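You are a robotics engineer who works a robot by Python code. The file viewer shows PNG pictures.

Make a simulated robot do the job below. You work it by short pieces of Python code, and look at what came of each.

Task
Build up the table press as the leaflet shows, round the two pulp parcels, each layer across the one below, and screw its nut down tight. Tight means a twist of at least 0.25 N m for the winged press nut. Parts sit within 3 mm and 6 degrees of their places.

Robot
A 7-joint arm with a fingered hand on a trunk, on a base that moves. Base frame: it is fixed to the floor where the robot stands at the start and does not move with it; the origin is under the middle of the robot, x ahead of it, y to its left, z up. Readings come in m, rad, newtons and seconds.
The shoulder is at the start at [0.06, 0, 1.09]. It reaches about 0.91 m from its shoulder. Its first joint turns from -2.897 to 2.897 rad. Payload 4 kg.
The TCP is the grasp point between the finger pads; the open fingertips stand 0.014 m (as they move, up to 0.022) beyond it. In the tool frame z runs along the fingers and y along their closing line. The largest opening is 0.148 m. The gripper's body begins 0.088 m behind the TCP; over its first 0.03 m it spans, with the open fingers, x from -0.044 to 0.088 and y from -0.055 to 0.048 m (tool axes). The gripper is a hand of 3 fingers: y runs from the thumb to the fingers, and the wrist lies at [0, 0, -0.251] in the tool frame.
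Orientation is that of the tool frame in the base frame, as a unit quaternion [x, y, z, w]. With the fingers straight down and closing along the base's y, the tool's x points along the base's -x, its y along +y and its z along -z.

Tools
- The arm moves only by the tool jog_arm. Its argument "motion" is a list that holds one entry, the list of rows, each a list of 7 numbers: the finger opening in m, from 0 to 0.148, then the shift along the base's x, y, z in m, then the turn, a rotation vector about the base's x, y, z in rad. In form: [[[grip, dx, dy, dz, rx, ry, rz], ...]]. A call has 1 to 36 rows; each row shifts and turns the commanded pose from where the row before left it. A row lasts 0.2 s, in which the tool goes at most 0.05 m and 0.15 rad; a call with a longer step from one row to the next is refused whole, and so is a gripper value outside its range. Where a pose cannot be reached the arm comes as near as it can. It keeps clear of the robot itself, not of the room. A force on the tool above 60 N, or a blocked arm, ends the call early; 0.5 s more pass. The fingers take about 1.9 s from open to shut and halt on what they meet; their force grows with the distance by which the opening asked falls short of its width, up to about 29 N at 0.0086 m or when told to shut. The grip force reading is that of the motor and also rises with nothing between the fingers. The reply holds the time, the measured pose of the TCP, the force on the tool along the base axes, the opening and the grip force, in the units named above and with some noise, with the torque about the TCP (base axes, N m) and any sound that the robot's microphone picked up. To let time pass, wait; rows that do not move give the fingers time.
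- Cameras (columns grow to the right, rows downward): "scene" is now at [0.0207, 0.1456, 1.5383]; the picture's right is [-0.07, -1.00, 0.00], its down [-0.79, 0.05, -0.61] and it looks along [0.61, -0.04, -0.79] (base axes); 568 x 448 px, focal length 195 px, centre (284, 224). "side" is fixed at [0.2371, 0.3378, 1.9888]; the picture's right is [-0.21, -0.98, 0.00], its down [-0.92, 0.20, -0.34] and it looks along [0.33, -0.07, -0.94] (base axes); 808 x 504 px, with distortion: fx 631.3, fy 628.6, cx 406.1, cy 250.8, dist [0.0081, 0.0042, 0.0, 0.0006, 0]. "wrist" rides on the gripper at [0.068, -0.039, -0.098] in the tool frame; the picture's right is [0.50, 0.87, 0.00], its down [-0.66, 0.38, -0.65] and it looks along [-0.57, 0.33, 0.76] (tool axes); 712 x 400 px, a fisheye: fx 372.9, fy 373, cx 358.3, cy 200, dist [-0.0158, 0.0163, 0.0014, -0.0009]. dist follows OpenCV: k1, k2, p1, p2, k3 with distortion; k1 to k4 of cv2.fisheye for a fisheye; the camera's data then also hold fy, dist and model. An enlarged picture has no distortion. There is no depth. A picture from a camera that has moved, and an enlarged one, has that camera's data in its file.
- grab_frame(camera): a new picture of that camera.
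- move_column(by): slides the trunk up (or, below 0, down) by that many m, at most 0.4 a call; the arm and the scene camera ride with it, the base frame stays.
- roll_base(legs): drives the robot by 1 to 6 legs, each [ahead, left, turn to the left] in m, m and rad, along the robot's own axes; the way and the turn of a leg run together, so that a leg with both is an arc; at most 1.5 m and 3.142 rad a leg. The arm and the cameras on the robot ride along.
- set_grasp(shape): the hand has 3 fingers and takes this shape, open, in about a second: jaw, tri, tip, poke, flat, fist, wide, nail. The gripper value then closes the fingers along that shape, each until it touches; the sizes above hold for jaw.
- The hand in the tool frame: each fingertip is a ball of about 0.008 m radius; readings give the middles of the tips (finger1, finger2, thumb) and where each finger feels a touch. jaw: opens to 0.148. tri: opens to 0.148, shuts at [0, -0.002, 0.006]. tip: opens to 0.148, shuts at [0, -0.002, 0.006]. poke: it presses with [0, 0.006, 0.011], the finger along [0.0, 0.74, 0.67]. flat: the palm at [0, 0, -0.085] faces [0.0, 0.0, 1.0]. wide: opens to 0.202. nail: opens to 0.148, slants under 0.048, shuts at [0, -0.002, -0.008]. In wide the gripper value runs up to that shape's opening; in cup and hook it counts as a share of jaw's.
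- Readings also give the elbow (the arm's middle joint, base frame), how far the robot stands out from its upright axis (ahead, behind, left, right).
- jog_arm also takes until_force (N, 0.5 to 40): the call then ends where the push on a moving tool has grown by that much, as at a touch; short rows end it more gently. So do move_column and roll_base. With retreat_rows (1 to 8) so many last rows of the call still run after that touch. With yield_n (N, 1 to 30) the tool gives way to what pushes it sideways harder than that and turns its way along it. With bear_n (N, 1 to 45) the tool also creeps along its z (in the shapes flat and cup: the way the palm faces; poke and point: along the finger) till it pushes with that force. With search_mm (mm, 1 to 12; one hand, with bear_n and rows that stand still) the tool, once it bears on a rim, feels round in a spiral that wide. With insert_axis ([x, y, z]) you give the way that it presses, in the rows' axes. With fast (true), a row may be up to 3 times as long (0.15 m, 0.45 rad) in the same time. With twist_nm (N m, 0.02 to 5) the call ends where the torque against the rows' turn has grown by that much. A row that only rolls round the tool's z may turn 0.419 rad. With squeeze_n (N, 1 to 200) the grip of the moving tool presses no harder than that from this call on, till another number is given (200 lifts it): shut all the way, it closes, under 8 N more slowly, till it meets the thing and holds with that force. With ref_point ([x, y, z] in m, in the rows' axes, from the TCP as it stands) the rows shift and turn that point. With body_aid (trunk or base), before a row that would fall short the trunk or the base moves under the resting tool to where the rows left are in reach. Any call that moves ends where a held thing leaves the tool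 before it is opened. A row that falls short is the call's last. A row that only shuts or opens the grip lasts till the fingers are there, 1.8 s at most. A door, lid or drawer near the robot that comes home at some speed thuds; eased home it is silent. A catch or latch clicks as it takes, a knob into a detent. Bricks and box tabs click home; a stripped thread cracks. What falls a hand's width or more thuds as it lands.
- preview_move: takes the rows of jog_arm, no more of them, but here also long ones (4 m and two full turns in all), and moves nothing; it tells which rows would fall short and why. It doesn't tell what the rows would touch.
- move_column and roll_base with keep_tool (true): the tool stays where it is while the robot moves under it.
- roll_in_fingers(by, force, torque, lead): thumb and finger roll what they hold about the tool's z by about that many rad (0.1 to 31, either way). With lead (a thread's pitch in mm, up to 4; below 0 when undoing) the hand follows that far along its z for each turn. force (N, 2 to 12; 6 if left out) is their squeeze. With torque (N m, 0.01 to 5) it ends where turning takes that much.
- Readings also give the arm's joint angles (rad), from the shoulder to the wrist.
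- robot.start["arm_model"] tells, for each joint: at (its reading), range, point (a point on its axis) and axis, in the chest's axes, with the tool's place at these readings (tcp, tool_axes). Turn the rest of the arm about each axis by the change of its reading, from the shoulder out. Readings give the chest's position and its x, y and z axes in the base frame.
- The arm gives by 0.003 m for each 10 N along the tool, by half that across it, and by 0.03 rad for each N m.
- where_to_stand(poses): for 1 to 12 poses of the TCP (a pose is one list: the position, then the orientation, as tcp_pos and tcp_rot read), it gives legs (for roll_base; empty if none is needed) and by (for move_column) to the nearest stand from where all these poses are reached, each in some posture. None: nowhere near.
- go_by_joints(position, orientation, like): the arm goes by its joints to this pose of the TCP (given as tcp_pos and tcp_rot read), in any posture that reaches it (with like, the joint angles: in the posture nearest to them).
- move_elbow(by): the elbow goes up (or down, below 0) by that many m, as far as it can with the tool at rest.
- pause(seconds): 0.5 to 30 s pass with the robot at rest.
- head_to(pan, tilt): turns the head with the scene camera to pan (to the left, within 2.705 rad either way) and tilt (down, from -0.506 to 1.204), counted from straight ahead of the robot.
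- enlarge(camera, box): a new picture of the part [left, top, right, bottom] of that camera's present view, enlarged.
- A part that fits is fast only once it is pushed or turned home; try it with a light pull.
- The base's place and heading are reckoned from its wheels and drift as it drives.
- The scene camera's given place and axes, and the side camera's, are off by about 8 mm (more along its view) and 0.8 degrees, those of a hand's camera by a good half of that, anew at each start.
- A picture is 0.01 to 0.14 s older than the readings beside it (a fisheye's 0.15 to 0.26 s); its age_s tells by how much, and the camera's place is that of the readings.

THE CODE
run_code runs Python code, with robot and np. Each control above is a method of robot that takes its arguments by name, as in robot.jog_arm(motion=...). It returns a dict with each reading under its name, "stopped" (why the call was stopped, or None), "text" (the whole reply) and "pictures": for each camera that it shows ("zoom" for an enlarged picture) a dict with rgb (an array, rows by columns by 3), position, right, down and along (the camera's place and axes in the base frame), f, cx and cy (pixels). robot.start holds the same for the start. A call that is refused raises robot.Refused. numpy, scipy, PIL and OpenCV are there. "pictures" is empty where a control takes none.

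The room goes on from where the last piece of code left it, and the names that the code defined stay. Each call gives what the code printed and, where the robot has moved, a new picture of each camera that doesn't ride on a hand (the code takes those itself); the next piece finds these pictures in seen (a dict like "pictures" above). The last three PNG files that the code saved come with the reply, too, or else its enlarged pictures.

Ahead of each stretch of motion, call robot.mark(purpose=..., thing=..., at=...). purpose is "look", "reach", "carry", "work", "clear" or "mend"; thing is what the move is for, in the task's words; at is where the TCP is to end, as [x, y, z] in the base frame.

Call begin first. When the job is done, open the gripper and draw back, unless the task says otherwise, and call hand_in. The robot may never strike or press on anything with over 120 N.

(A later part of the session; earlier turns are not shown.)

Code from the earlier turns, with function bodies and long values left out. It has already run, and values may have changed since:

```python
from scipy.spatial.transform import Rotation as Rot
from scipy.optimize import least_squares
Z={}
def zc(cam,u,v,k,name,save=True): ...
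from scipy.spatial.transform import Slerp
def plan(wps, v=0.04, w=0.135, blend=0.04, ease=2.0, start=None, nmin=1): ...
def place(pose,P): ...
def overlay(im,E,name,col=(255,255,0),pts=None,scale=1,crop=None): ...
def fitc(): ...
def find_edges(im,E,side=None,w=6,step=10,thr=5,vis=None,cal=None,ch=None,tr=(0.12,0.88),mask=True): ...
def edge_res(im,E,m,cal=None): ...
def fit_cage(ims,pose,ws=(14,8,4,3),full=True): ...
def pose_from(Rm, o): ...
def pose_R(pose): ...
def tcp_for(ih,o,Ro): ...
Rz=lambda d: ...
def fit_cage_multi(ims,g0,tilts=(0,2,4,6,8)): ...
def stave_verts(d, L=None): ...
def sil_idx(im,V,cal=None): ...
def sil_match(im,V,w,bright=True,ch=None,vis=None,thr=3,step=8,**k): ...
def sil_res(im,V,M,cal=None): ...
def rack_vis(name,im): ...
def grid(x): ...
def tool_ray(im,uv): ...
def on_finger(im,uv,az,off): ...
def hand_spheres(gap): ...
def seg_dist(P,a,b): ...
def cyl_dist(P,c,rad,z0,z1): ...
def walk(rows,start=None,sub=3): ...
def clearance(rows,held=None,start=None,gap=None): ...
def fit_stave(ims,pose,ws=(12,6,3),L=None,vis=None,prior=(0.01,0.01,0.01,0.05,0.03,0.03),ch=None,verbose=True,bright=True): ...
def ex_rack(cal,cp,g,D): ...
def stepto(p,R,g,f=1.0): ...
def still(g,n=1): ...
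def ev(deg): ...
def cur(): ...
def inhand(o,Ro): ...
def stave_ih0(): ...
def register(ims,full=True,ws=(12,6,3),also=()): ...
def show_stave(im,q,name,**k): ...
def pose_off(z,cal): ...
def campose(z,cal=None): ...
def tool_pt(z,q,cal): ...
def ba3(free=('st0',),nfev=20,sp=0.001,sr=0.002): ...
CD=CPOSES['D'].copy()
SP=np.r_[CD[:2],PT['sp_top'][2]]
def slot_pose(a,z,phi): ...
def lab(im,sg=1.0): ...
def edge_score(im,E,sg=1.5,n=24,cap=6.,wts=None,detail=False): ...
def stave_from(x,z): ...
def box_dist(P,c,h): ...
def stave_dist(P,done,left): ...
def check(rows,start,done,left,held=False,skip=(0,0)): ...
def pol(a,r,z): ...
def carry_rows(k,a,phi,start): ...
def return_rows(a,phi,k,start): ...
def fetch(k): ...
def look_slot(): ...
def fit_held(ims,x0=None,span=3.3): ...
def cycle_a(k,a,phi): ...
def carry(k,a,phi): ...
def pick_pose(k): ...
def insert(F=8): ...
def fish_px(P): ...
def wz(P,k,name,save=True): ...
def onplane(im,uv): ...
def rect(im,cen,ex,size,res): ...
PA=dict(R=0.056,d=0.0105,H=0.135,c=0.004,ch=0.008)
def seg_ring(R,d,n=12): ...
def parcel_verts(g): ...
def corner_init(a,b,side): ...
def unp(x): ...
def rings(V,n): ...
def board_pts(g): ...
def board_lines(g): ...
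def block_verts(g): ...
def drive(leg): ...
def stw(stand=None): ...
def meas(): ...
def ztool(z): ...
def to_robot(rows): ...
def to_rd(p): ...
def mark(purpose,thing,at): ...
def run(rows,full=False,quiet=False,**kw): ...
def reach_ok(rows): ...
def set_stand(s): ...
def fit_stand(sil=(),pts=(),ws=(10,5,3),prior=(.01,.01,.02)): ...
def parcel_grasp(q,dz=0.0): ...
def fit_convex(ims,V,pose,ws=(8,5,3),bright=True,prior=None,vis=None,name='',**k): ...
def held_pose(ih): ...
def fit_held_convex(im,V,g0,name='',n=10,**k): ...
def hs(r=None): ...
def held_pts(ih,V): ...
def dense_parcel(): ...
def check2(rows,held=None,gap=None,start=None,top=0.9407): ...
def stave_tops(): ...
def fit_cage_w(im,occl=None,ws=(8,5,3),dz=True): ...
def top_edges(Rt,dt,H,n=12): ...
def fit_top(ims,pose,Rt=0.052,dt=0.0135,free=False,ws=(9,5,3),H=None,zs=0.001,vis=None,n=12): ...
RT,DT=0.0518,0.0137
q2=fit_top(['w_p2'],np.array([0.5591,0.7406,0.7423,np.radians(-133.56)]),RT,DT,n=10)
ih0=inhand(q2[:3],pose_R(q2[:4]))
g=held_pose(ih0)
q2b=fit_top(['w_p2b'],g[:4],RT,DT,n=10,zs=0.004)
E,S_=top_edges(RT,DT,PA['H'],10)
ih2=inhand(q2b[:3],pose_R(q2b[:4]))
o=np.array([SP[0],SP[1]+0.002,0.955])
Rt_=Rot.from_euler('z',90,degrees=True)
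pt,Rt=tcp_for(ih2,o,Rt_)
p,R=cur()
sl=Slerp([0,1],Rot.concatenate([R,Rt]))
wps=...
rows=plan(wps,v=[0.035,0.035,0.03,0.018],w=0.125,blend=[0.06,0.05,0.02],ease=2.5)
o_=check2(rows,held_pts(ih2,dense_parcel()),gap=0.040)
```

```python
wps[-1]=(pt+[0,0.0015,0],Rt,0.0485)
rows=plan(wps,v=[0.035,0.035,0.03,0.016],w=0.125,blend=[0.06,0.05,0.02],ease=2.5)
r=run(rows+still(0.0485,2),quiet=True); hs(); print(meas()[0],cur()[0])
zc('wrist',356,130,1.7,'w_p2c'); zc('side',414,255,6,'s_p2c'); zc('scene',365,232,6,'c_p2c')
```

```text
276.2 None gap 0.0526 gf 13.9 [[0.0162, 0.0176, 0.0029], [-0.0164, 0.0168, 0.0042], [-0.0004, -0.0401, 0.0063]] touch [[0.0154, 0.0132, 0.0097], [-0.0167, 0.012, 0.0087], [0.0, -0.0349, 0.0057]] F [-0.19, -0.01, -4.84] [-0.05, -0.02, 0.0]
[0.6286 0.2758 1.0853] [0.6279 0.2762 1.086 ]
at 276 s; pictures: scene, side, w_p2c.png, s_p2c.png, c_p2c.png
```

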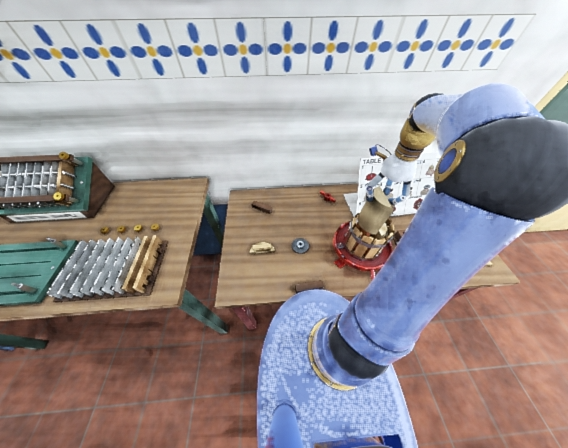

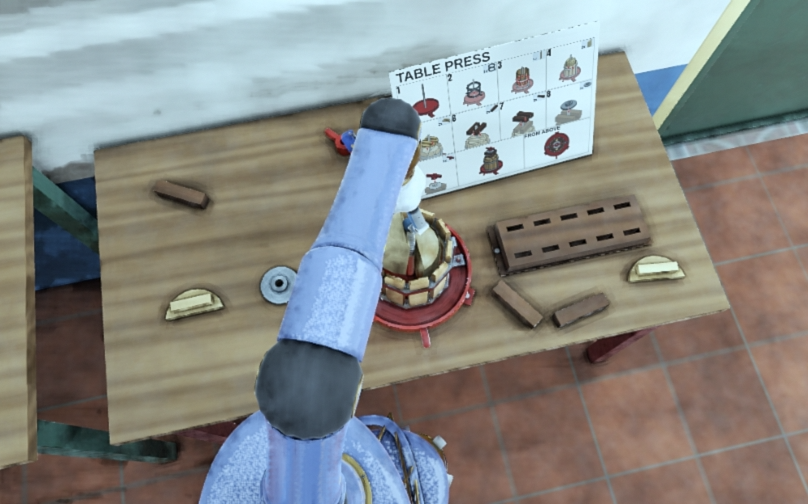

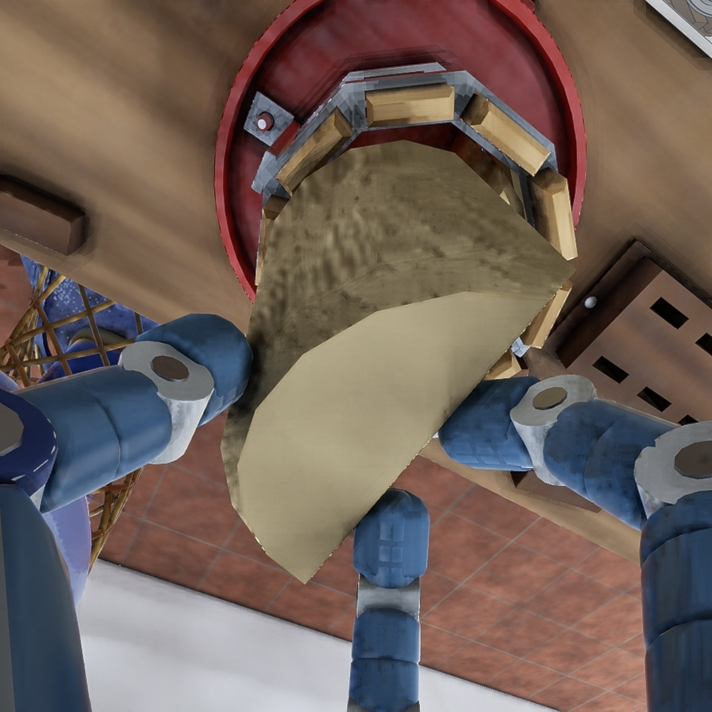

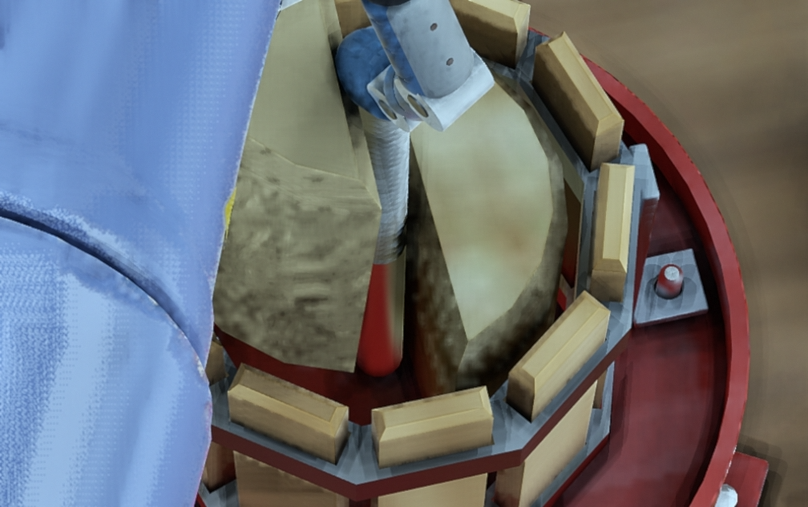

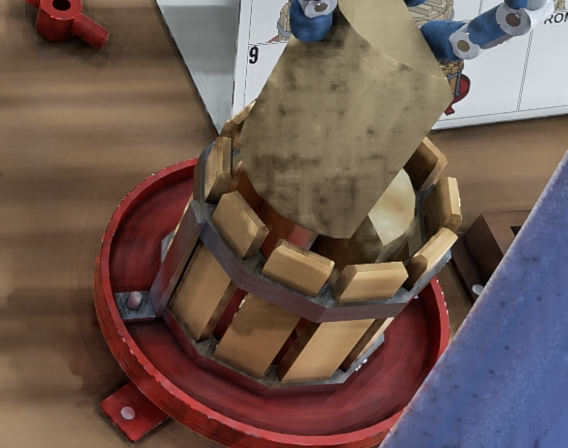

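```python
g=held_pose(ih2); print(g)
q2c=fit_top(['w_p2c'],g[:4],RT,DT,n=10,zs=0.004); ih2c=inhand(q2c[:3],pose_R(q2c[:4])); print(ih2c[0])
V=parcel_verts(PA)
cg=fit_cage_w('w_p2c',place(q2c[:4],V))
print('rel to spindle',q2c[:2]-(cg[:2]-CD[:2])-SP[:2])
print(V.shape, V[:3], np.unique(V[:,2].round(4)))
E,S_=top_edges(RT,DT,PA['H'],10)
overlay('w_p2c',list(place(q2c[:4],E))+[place(q2c[:4],x) for x in rings(V,13)],'ov.png')
overlay('s_p2c',list(place(q2c[:4],E))+[place(q2c[:4],x) for x in rings(V,13)],'ov2.png')
overlay('c_p2c',list(place(q2c[:4],E))+[place(q2c[:4],x) for x in rings(V,13)],'ov3.png',scale=1.5)
```

```text
[ 0.6285  0.2528  0.9532  1.5694 -0.0003 -0.0005]
['w_p2c'] [0.6282 0.254  0.9527] yaw 90.33 Rt,dt [0.0518 0.0137] n [59] med 0.49
[-0.0002  0.0218  0.1326]
w_p2c frame seen - model [0.0016 0.0005 0.     0.0002] n 45 med 0.07
rel to spindle [-0.0008  0.0036]
(52, 3) [[ 0.0135 -0.0509  0.    ]
 [ 0.0242 -0.0467  0.    ]
 [ 0.0338 -0.0404  0.    ]] [0.     0.0073 0.1286 0.1359]
at 276 s; pictures: ov.png, ov2.png, ov3.png
```

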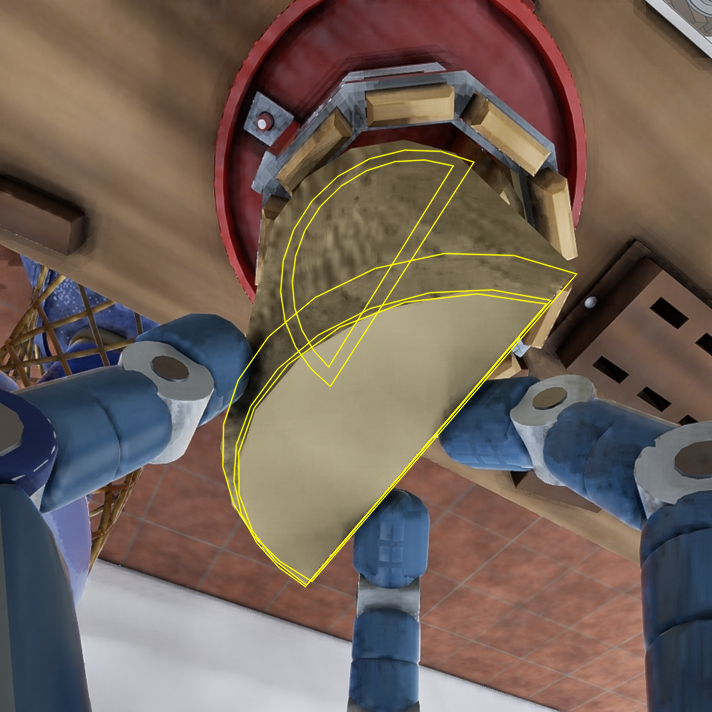

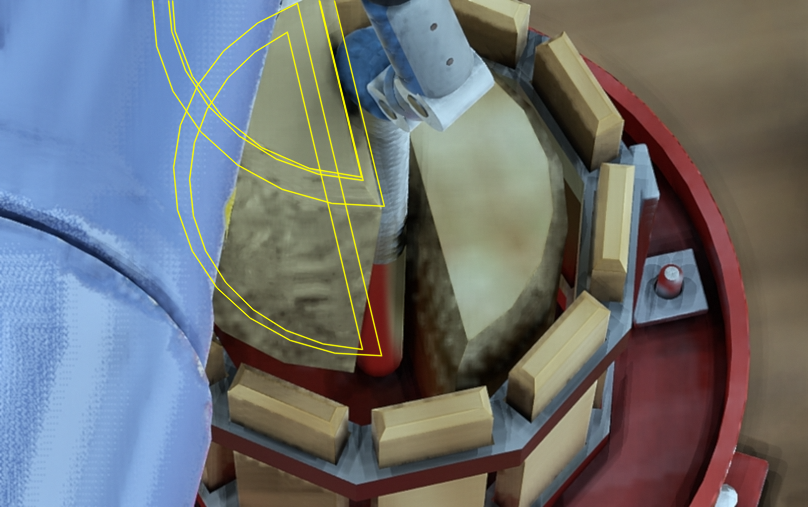

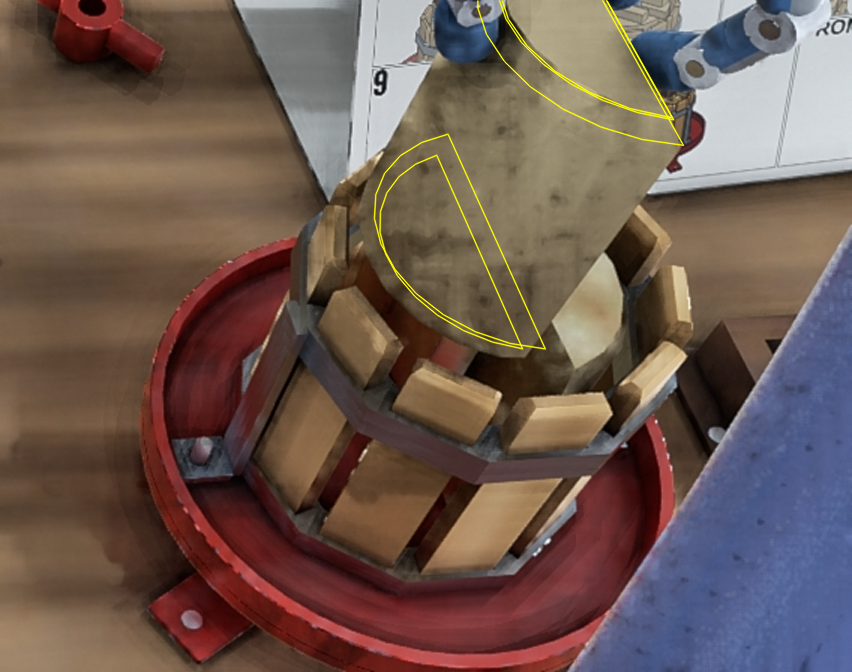

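```python
print(PA)
def pv10():
    r0=seg_ring(RT,DT,10); r1=seg_ring(PA['R'],PA['d'],10); H=PA['H']; c=0.0073
    return np.concatenate([np.c_[r,np.full(len(r),z)] for r,z in ((r0,0),(r1,c),(r1,H-c),(r0,H))])
V10=pv10()
def fit6(im,pose6,ws=(9,5,3),bright=None,extra=None):
    x0=np.array(pose6,float); x=x0.copy(); pr=np.array([.02,.02,.004,.1,.1,.1]); E,S=top_edges(RT,DT,PA['H'],10)
    for w in ws:
        m=find_edges(im,place(x,E),pose_R(x).apply(S),w=w,step=6,thr=1.5)
        ms=sil_match(im,place(x,V10),w,thr=2,bright=bright,step=6)
        s=least_squares(lambda x:np.concatenate([edge_res(im,place(x,E),m)/1.5,sil_res(im,place(x,V10),ms)/1.5,(x-x0)/pr]),x,loss='cauchy',f_scale=max(.7,w/5),x_scale=.001); x=s.x
    print(im,x[:3],np.degrees(x[3:]).round(2),'n',len(m),len(ms),'med',np.median(np.abs(s.fun)).round(2),'top origin',place(x,[0,0,PA['H']])); return x
g6=np.r_[q2c[:3]+[0,0.007,0],q2c[3],np.radians(3),0]
x6=fit6('w_p2c',g6)
for im,f,s in (('w_p2c','ov.png',1),('s_p2c','ov2.png',1),('c_p2c','ov3.png',1.5)):
    overlay(im,[place(x6,x) for x in rings(V10,11)],f,scale=s)
```

```text
{'R': 0.057011966722730206, 'd': 0.009165323951275148, 'H': 0.13586678698751034, 'c': 0.004365261063693695, 'ch': 0.00725591099683333}
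w_p2c [0.6265 0.2627 0.9516] [89.58  3.7   0.96] n 80 2 med 0.39 top origin [0.6288 0.2539 1.0871]
at 276 s; pictures: ov.png, ov2.png, ov3.png
```

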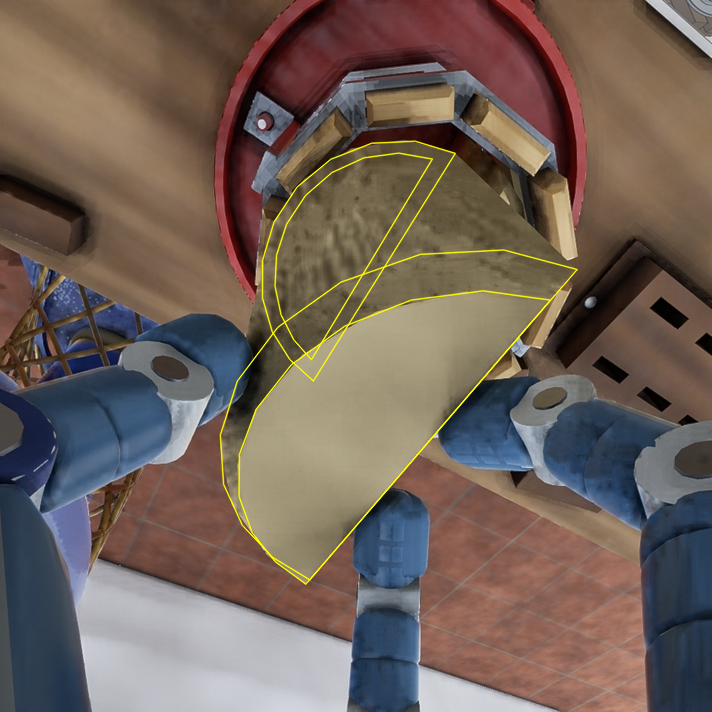

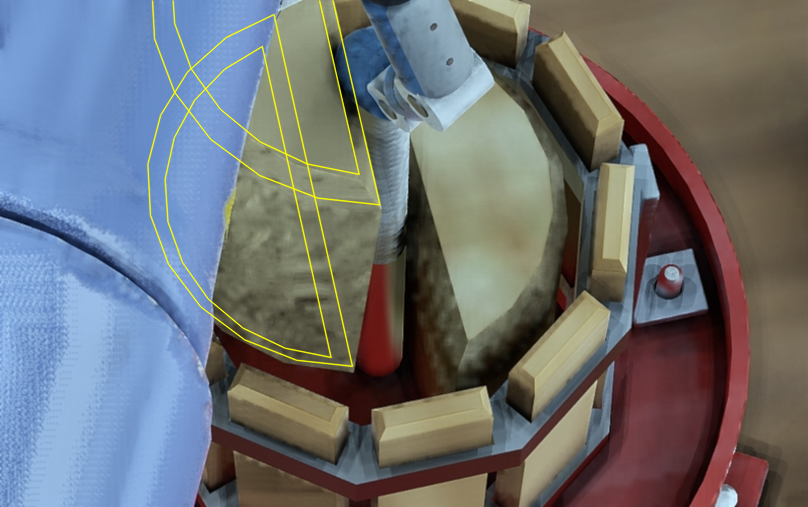

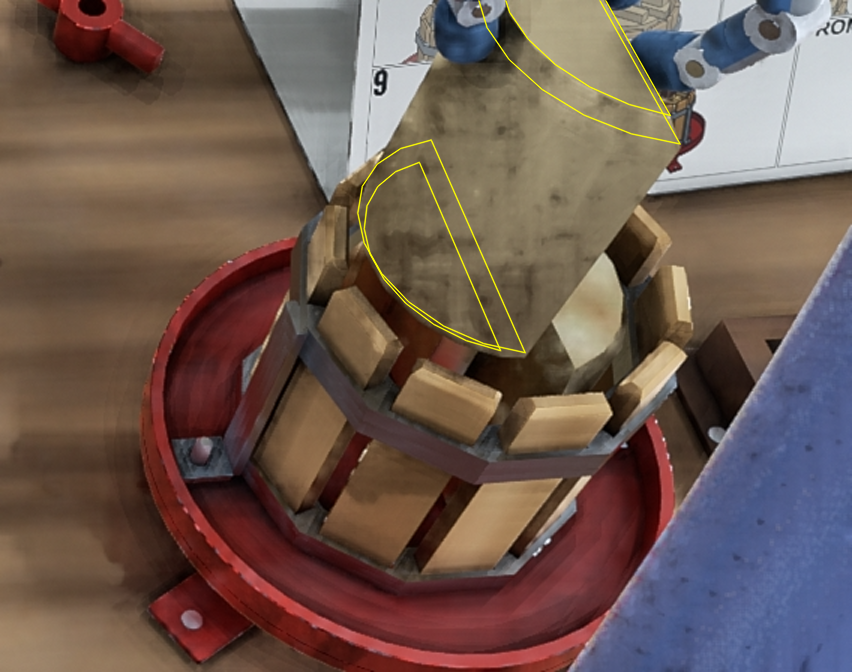

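```python
ih2=inhand(x6[:3],pose_R(x6)); SPs=SP[:2]+(cg[:2]-CD[:2])
dp=cur()[0]-meas()[0]
def ptgt(z,dy,tilt=0,dx=0.0):
    Ro=Rot.from_euler('x',tilt,degrees=True)*Rot.from_euler('z',90,degrees=True)
    p,R=tcp_for(ih2,np.array([SPs[0]+dx,SPs[1]+dy,z]),Ro); return p+dp,R
pa,Ra=ptgt(0.946,0.0022,-0.8,-0.0005); pb,Rb=ptgt(0.928,0.0018,-0.8,-0.0005)
print(cur()[0],pa,pb,(Ra*cur()[1].inv()).as_rotvec(degrees=True))
rows=plan([(pa,Ra,0.0485),(pb,Rb,0.0485)],v=[0.003,0.005],w=0.022,blend=0.002,ease=1.5); print(len(rows))
r=run(rows+still(0.0485,1),quiet=True,until_force=3.5); hs(); print(meas()[0],cur()[0])
zc('wrist',356,130,1.7,'w_p2d'); zc('side',414,255,6,'s_p2d',save=False)
x6=fit6('w_p2d',held_pose(ih2)); cg=fit_cage_w('w_p2d',place(x6,V10))
for im,f,s in (('w_p2d','ov.png',1),('s_p2d','ov2.png',1)):
    overlay(im,[place(x6,x) for x in rings(V10,11)],f,scale=s)
```

```text
[0.6279 0.2762 1.086 ] [0.6276 0.2765 1.079 ] [0.6276 0.2761 1.061 ] [-4.5099 -0.9957  0.3701]
9
278.6 None gap 0.0529 gf 15.2 [[0.0162, 0.0176, 0.0029], [-0.0164, 0.0168, 0.0042], [-0.0004, -0.0401, 0.0063]] touch [[0.0165, 0.0134, 0.0095], [-0.0167, 0.0122, 0.0095], [0.0002, -0.0353, 0.0057]] F [0.1, -0.3, -5.4] [-0.01, -0.01, 0.01]
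[0.6277 0.2767 1.061 ] [0.6276 0.2763 1.061 ]
w_p2d [0.6245 0.2529 0.9286] [89.33 -0.53  1.33] n 50 2 med 0.45 top origin [0.6277 0.2542 1.0644]
w_p2d frame seen - model [-0.0001 -0.0007 -0.0003  0.0014] n 59 med 0.11
at 279 s; pictures: scene, side, w_p2d.png, ov.png, ov2.png
```

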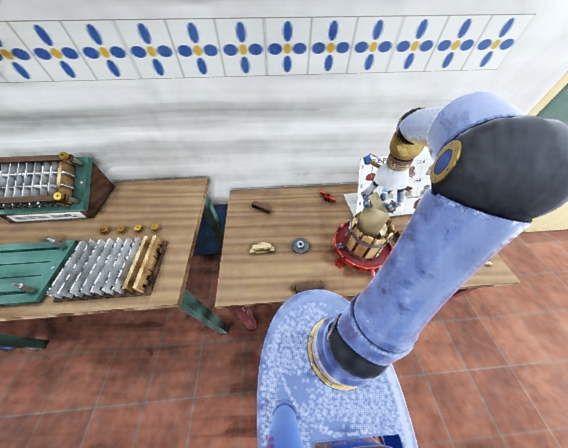

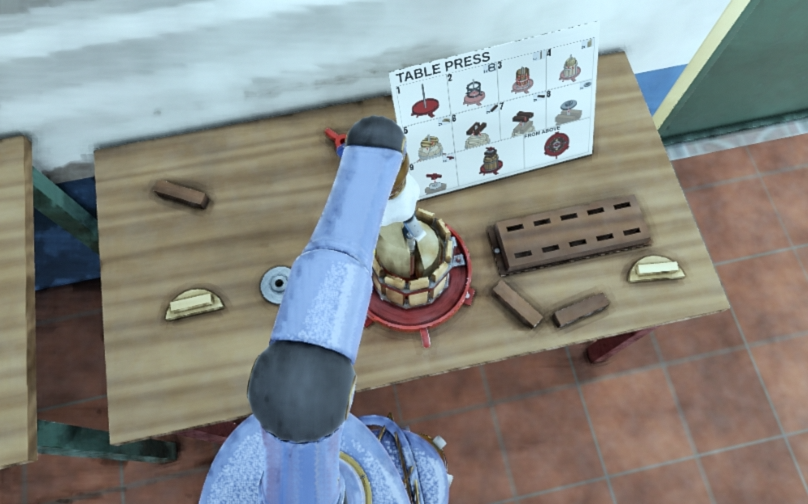

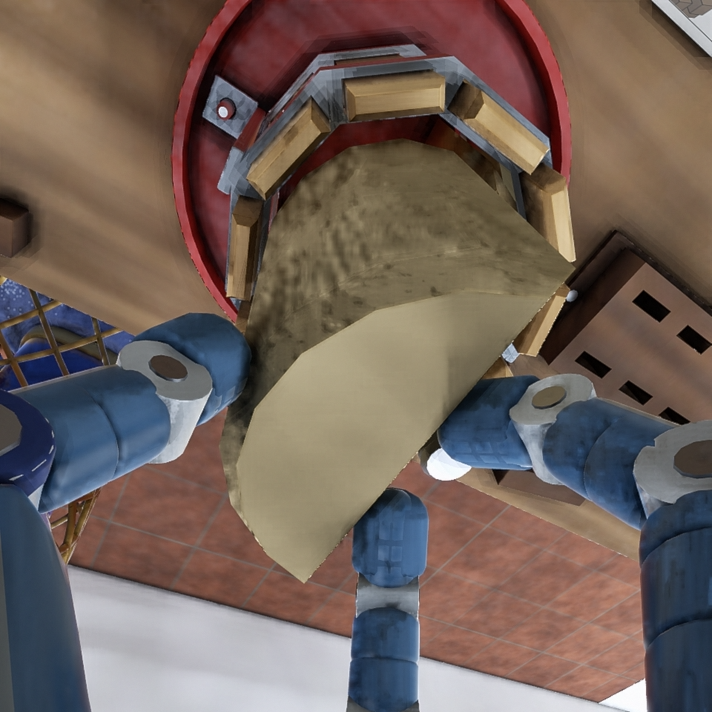

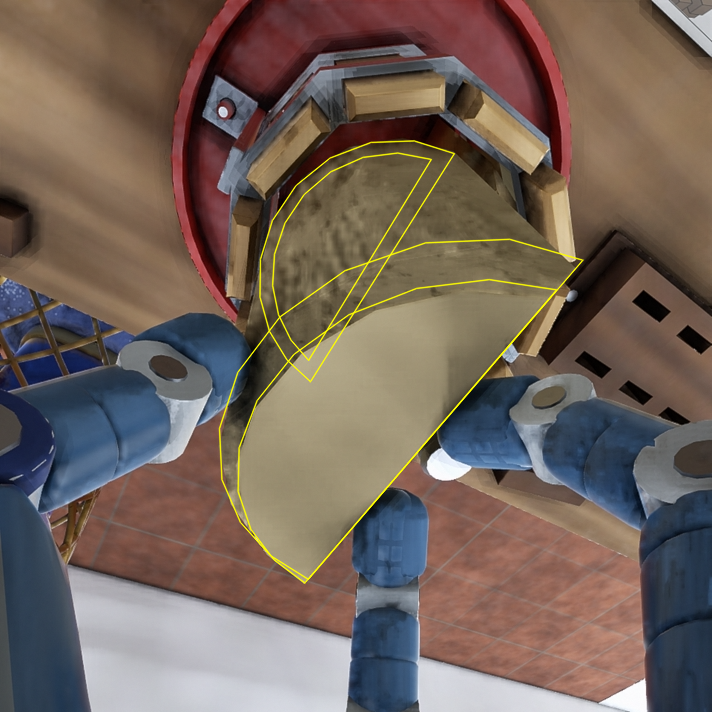

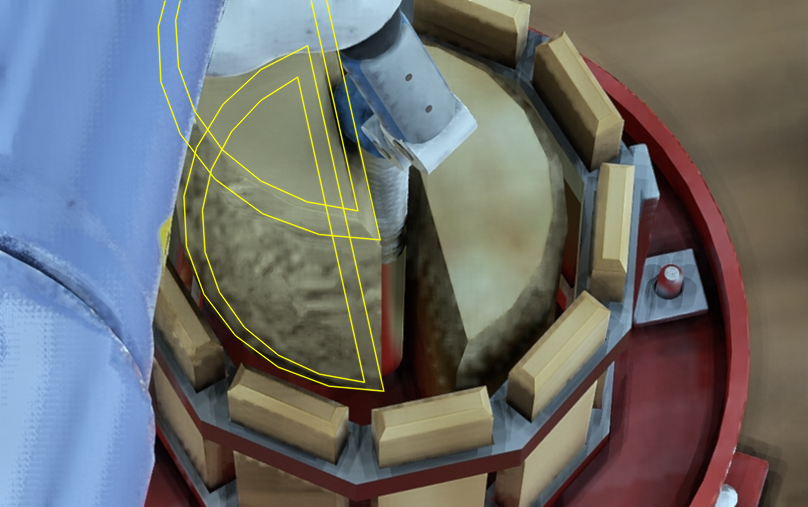

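```python
def incam(im,pose):
    Rc,t=campose(Z[im]); Rc=Rot.from_matrix(Rc); return Rc.inv().apply(pose[:3]-t),Rc.inv()*pose_R(pose)
def fromcam(im,rel):
    Rc,t=campose(Z[im]); Rc=Rot.from_matrix(Rc); return pose_from(Rc*rel[1],t+Rc.apply(rel[0]))
import io,contextlib
def quiet(f,*a,**k):
    with contextlib.redirect_stdout(io.StringIO()): return f(*a,**k)
xc=fit6('w_p2c',np.r_[0.6265,0.2627,0.9516,np.radians([89.58,3.7,0.96])],ws=(4,3))
rel2=incam('w_p2c',xc)
xd=fromcam('w_p2d',rel2); print(xd[:3],np.degrees(xd[3:]))
xd2=fit6('w_p2d',xd,ws=(3,3))
SPs=SP[:2]+(cg[:2]-CD[:2]); print('foot rel',xd[:2]-SPs,'top rel',place(xd,[0,0,PA['H']])[:2]-SPs)
print('spindle in tool',meas()[1].inv().apply(np.r_[SPs,1.0505]-meas()[0]))
overlay('w_p2d',[place(xd,x) for x in rings(V10,11)]+[np.array([[SPs[0]+0.008*np.cos(a),SPs[1]+0.008*np.sin(a),1.0505] for a in np.linspace(0,6.3,20)])],'ov.png',scale=1.4)
```

```text
w_p2c [0.6265 0.2627 0.9516] [89.57  3.7   0.96] n 80 2 med 0.41 top origin [0.6288 0.2539 1.0871]
[0.625  0.2521 0.928 ] [89.9984 -0.5152  0.3475]
w_p2d [0.6252 0.2526 0.9277] [90.   -0.4   0.19] n 73 2 med 0.36 top origin [0.6257 0.2536 1.0636]
foot rel [-0.0023  0.0029] top rel [-0.0015  0.0042]
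spindle in tool [-0.0012  0.0267  0.0124]
at 279 s; pictures: ov.png
```

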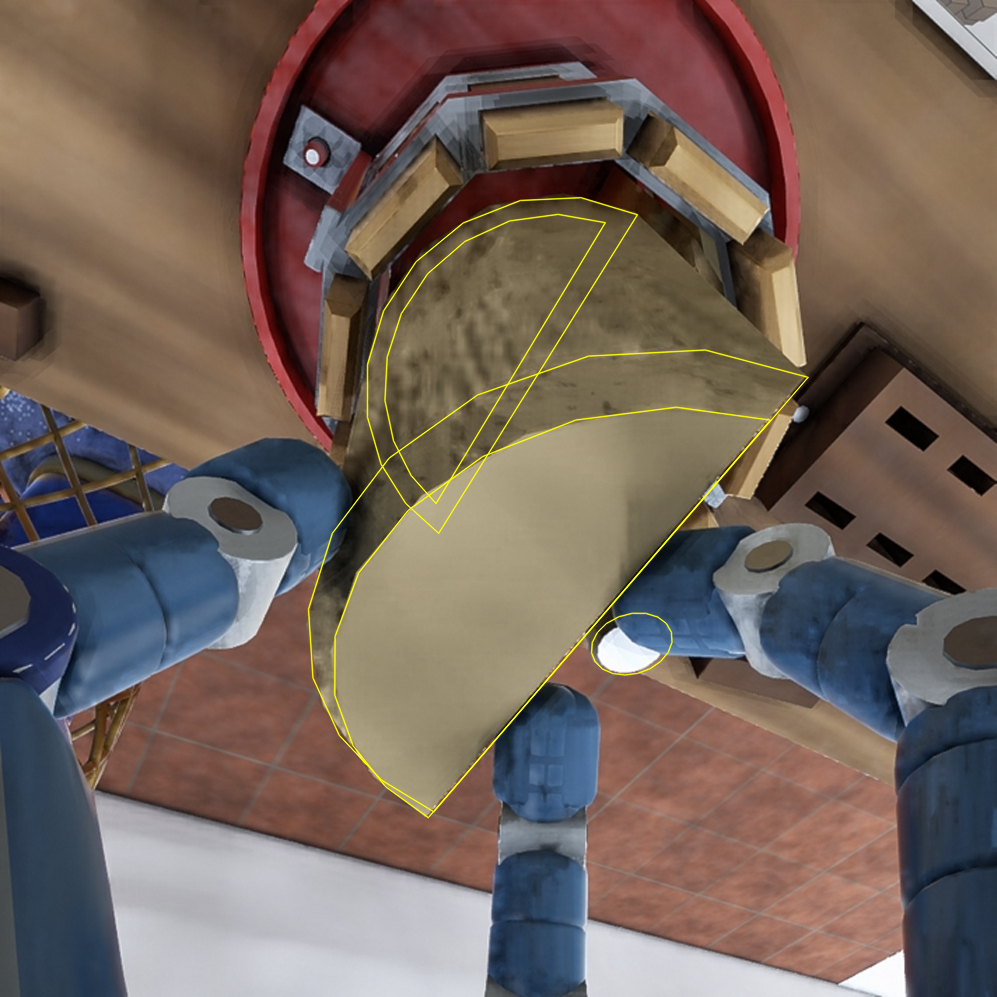

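```python
p,R=cur()
R2=Rot.from_rotvec(np.radians([0.4,-0.3,0]))*R
wps=[(p+[0.0014,-0.0008,-0.012],R,0.0485),(p+[0.0014,-0.0012,-0.04],R,0.0485),(np.r_[p[:2]+[0.0012,-0.0022],0.965],R2,0.0485)]
rows=plan(wps,v=0.005,w=0.02,blend=0.004,ease=1.5); print(len(rows))
r=run(rows+still(0.0485,1),quiet=True,until_force=3.5); hs(); print(meas()[0],cur()[0])
zc('wrist',356,130,1.7,'w_p2e'); zc('side',414,255,6,'s_p2e',save=False)
xe=fromcam('w_p2e',rel2); print(xe[:3],np.degrees(xe[3:])); cg=fit_cage_w('w_p2e',place(xe,V10))
SPs=SP[:2]+(cg[:2]-CD[:2]); print('foot rel',xe[:2]-SPs,'top rel',place(xe,[0,0,PA['H']])[:2]-SPs)
for im,f,s in (('w_p2e','ov.png',1.3),('s_p2e','ov2.png',1)):
    overlay(im,[place(xe,x) for x in rings(V10,11)],f,scale=s)
```

```text
21
283.2 None gap 0.0532 gf 16.0 [[0.0175, 0.0166, 0.0024], [-0.0173, 0.0161, 0.0031], [-0.0004, -0.0401, 0.0063]] touch [[0.0168, 0.0121, 0.0097], [-0.0176, 0.0115, 0.0101], [-0.0002, -0.0362, 0.0064]] F [-1.8, 1.2, -4.7] [-0.05, 0.01, 0.01]
[0.6286 0.2729 0.965 ] [0.6288 0.2737 0.965 ]
[0.6273 0.249  0.8329] [89.9613 -0.5912 -0.0199]
w_p2e frame seen - model [ 0.0003 -0.001  -0.0003  0.002 ] n 64 med 0.06
foot rel [-0.0004  0.0001] top rel [-0.0005  0.0015]
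at 283 s; pictures: scene, side, w_p2e.png, ov.png, ov2.png
```

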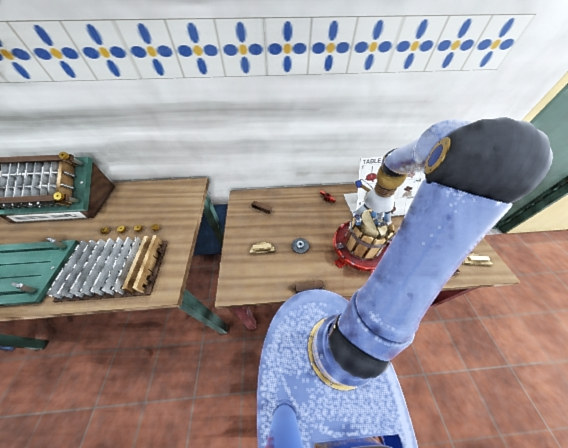

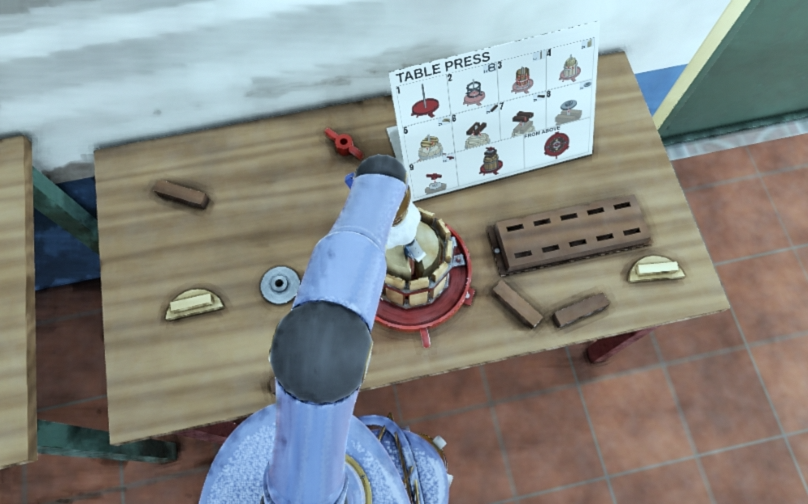

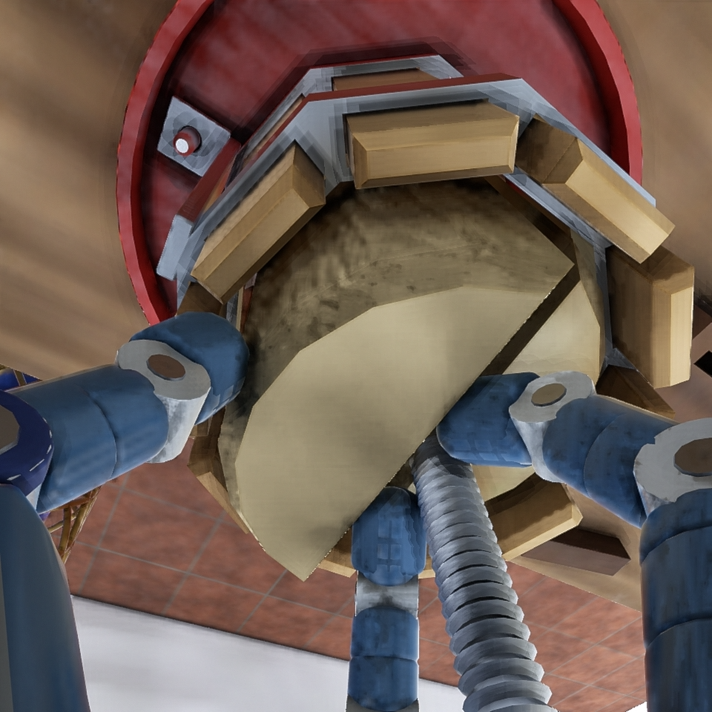

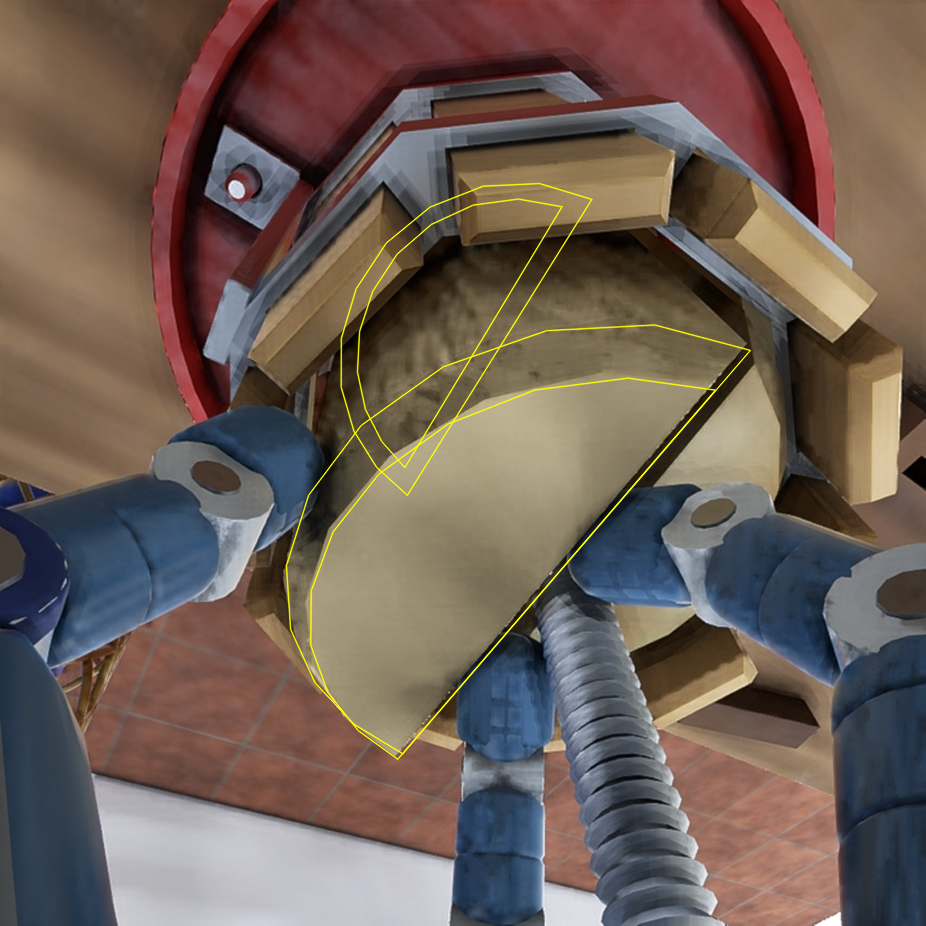

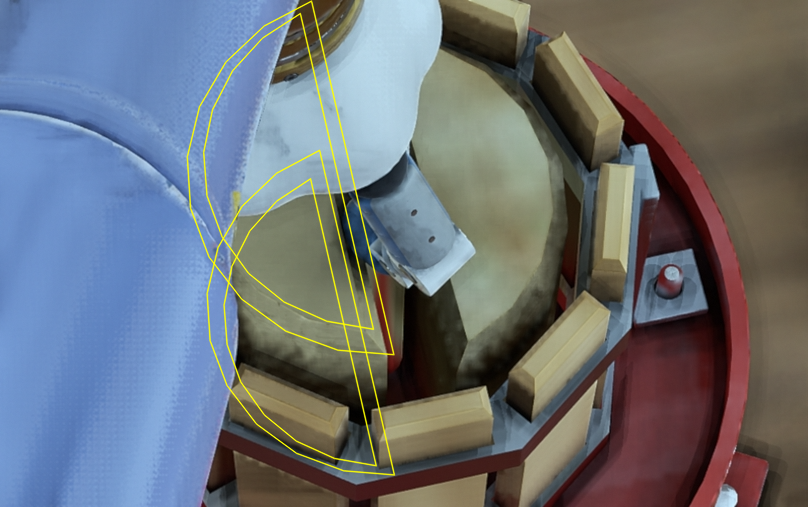

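```python
xe2=fit6('w_p2e',xe+[0,0.001,0,0,0,0],ws=(6,4,3))
print('foot rel',xe2[:2]-SPs,'top rel',place(xe2,[0,0,PA['H']])[:2]-SPs)
overlay('w_p2e',[place(xe2,x) for x in rings(V10,11)],'ov.png',scale=1.3)
overlay('s_p2e',[place(xe2,x) for x in rings(V10,11)],'ov2.png')
```

```text
w_p2e [0.6282 0.2508 0.8323] [90.2  -0.17 -0.23] n 82 2 med 0.33 top origin [0.6276 0.2512 0.9682]
foot rel [0.0005 0.0019] top rel [-0.0001  0.0023]
at 283 s; pictures: ov.png, ov2.png
```

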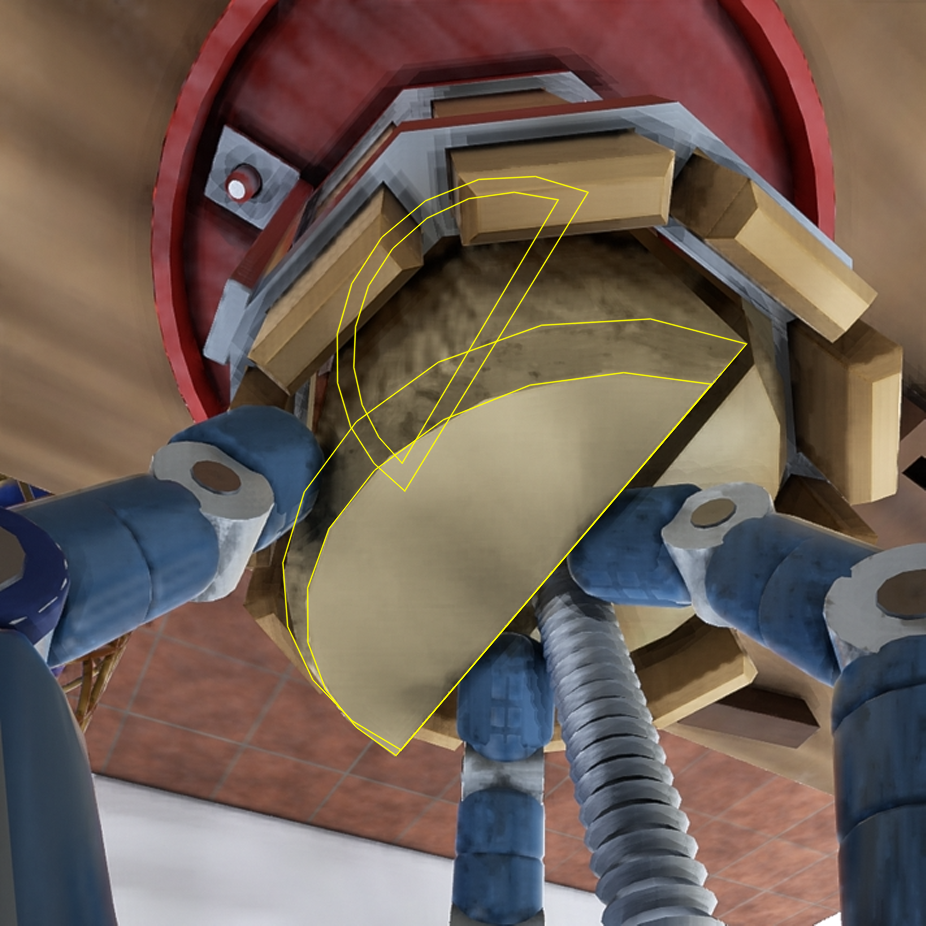

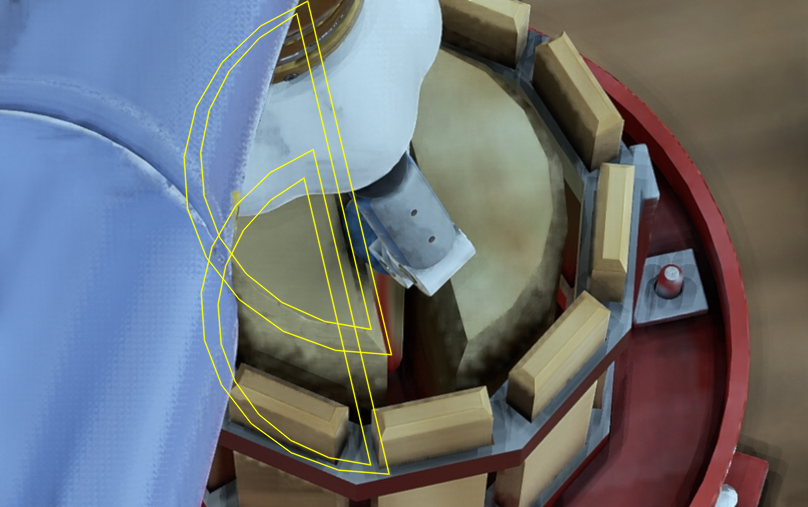

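```python
r=run([[0.0485,-0.0002,0,-0.002,0,0,0]]*2+still(0.0485,1),quiet=True,until_force=4); hs()
mark('clear','pulp parcel 2',cur()[0]+[0,0,0.12])
r=run(still(0.0517,4),quiet=True); hs(); print(r['text'] if 'sound' in r['text'] else '')
zc('wrist',356,130,1.7,'w_p2f')
```

```text
284.0 None gap 0.0531 gf 15.6 [[0.0175, 0.0166, 0.0024], [-0.0173, 0.0161, 0.0031], [-0.0001, -0.0408, 0.0061]] touch [[0.0165, 0.0125, 0.0097], [-0.0167, 0.0108, 0.0102], [0.0, -0.0353, 0.007]] F [-0.4, 0.2, -4.6] [-0.08, 0.0, -0.01]
285.3 None gap 0.0543 gf 8.6 [[0.022, 0.0176, 0.0036], [-0.0201, 0.0178, 0.0043], [-0.0003, -0.0386, 0.0056]] touch [[0.0228, 0.0143, 0.0116], [-0.0212, 0.0129, 0.0114], [-0.0003, -0.0347, 0.0073]] F [0.16, -0.56, -4.8] [-0.05, -0.01, -0.01]
at 285 s; pictures: scene, side, w_p2f.png
```

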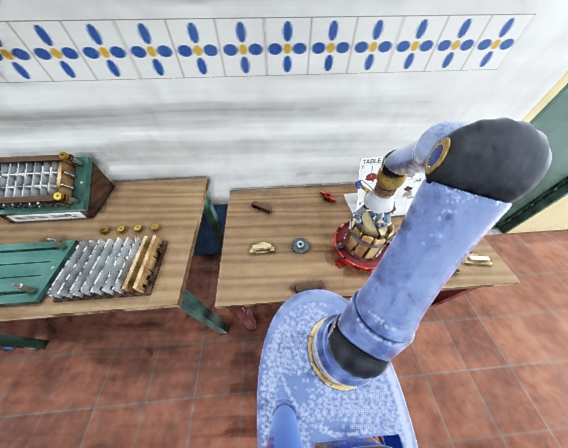

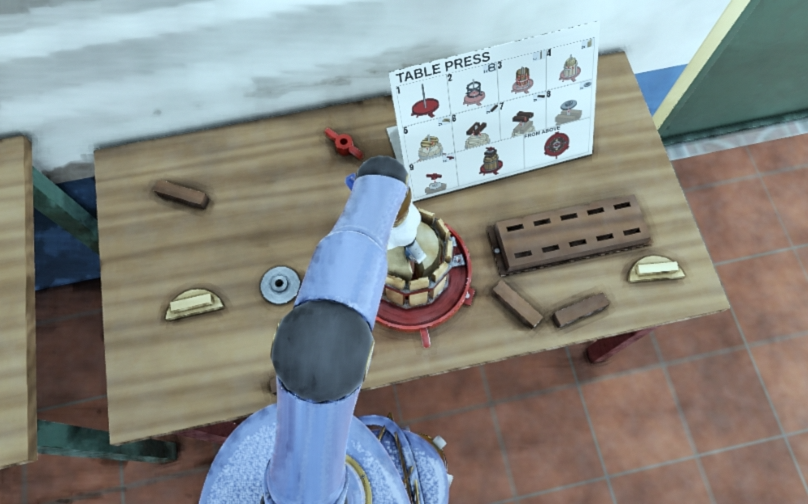

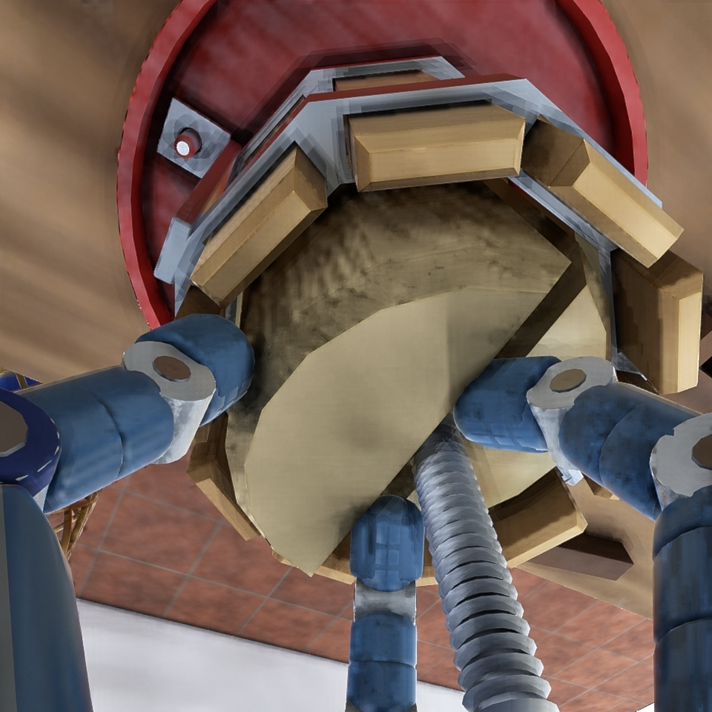

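```python
g=fromcam('w_p2f',incam('w_p2e',xe2)); g[2]-=0.002
xf=fit6('w_p2f',g,ws=(9,6,4,3)); cg=fit_cage_w('w_p2f',place(xf,V10)); SPs=SP[:2]+(cg[:2]-CD[:2])
print('foot rel',xf[:2]-SPs,'top rel',place(xf,[0,0,PA['H']])[:2]-SPs)
overlay('w_p2f',[place(xf,x) for x in rings(V10,11)],'ov.png',scale=1.3)
```

```text
w_p2f [0.6272 0.2574 0.8245] [90.44  3.07  0.47] n 74 2 med 0.31 top origin [0.6283 0.2502 0.9602]
w_p2f frame seen - model [ 0.0011  0.0006 -0.0007  0.0015] n 66 med 0.05
foot rel [-0.0013  0.007 ] top rel [-0.0002 -0.0003]
at 285 s; pictures: ov.png
```

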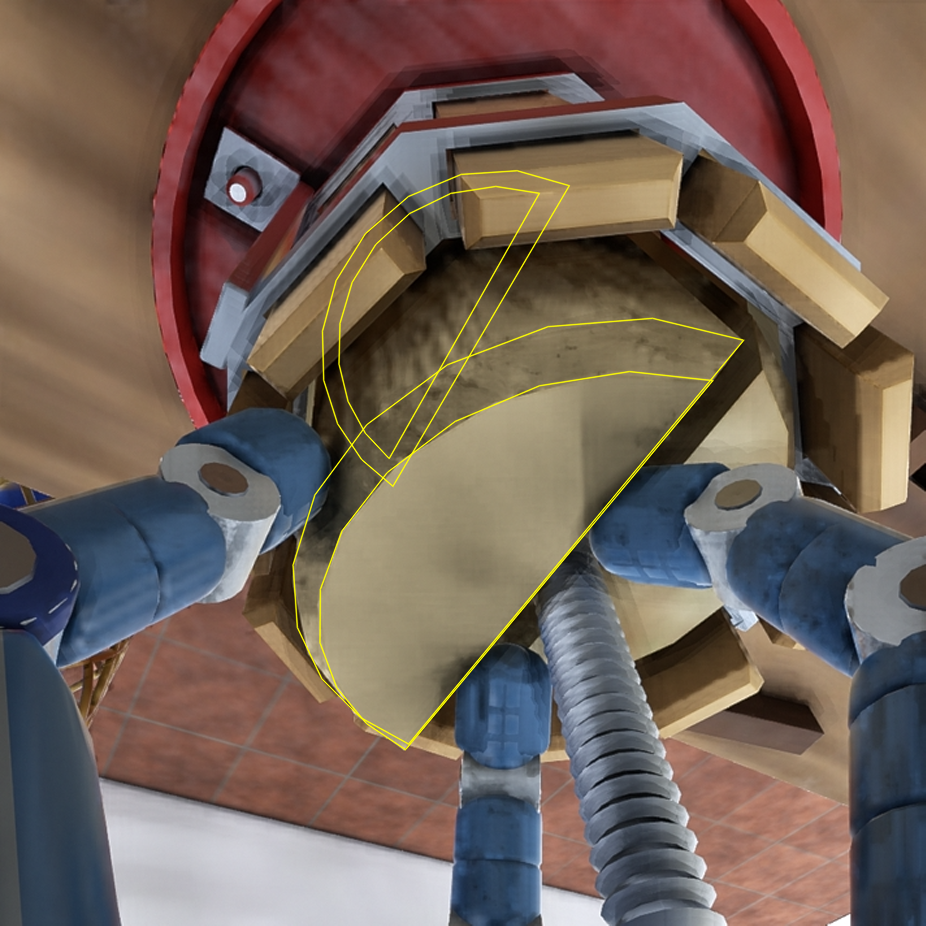

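```python
mark('carry','pulp parcel 2',cur()[0])
p,R=cur(); top=place(xf,[0,0,PA['H']]); pm=meas()[0]
dR=Rot.from_rotvec(np.radians([-3.6,-0.4,-0.3]))
pn=p+(dR.apply(pm-top)-(pm-top))+[0,0.0010,0]
rows=plan([(pn,dR*R,0.0517)],v=0.003,w=0.022,ease=1); print(len(rows),pn-p)
r=run(rows+still(0.0517,1),quiet=True); hs()
zc('wrist',356,130,1.7,'w_p2g')
xg=fit6('w_p2g',fromcam('w_p2g',incam('w_p2f',xf)),ws=(8,5,3)); cg=fit_cage_w('w_p2g',place(xg,V10)); SPs=SP[:2]+(cg[:2]-CD[:2])
print('foot rel',xg[:2]-SPs,'top rel',place(xg,[0,0,PA['H']])[:2]-SPs)
overlay('w_p2g',[place(xg,x) for x in rings(V10,11)],'ov.png',scale=1.3)
```

```text
4 [ 0.0001  0.0011 -0.0015]
286.8 None gap 0.0542 gf 10.6 [[0.022, 0.0176, 0.0036], [-0.0213, 0.0175, 0.0032], [-0.0003, -0.0386, 0.0056]] touch [[0.023, 0.015, 0.0119], [-0.0209, 0.0127, 0.0119], [0.0008, -0.0339, 0.0081]] F [0.5, 0.1, -4.2] [0.01, 0.03, -0.03]
w_p2g [0.6326 0.2513 0.8234] [90.36  0.07 -0.96] n 76 2 med 0.25 top origin [0.6303 0.2511 0.9592]
w_p2g frame seen - model [ 0.0021  0.0009 -0.0008  0.0008] n 63 med 0.05
foot rel [0.0031 0.0006] top rel [0.0008 0.0004]
at 287 s; pictures: scene, side, w_p2g.png, ov.png
```

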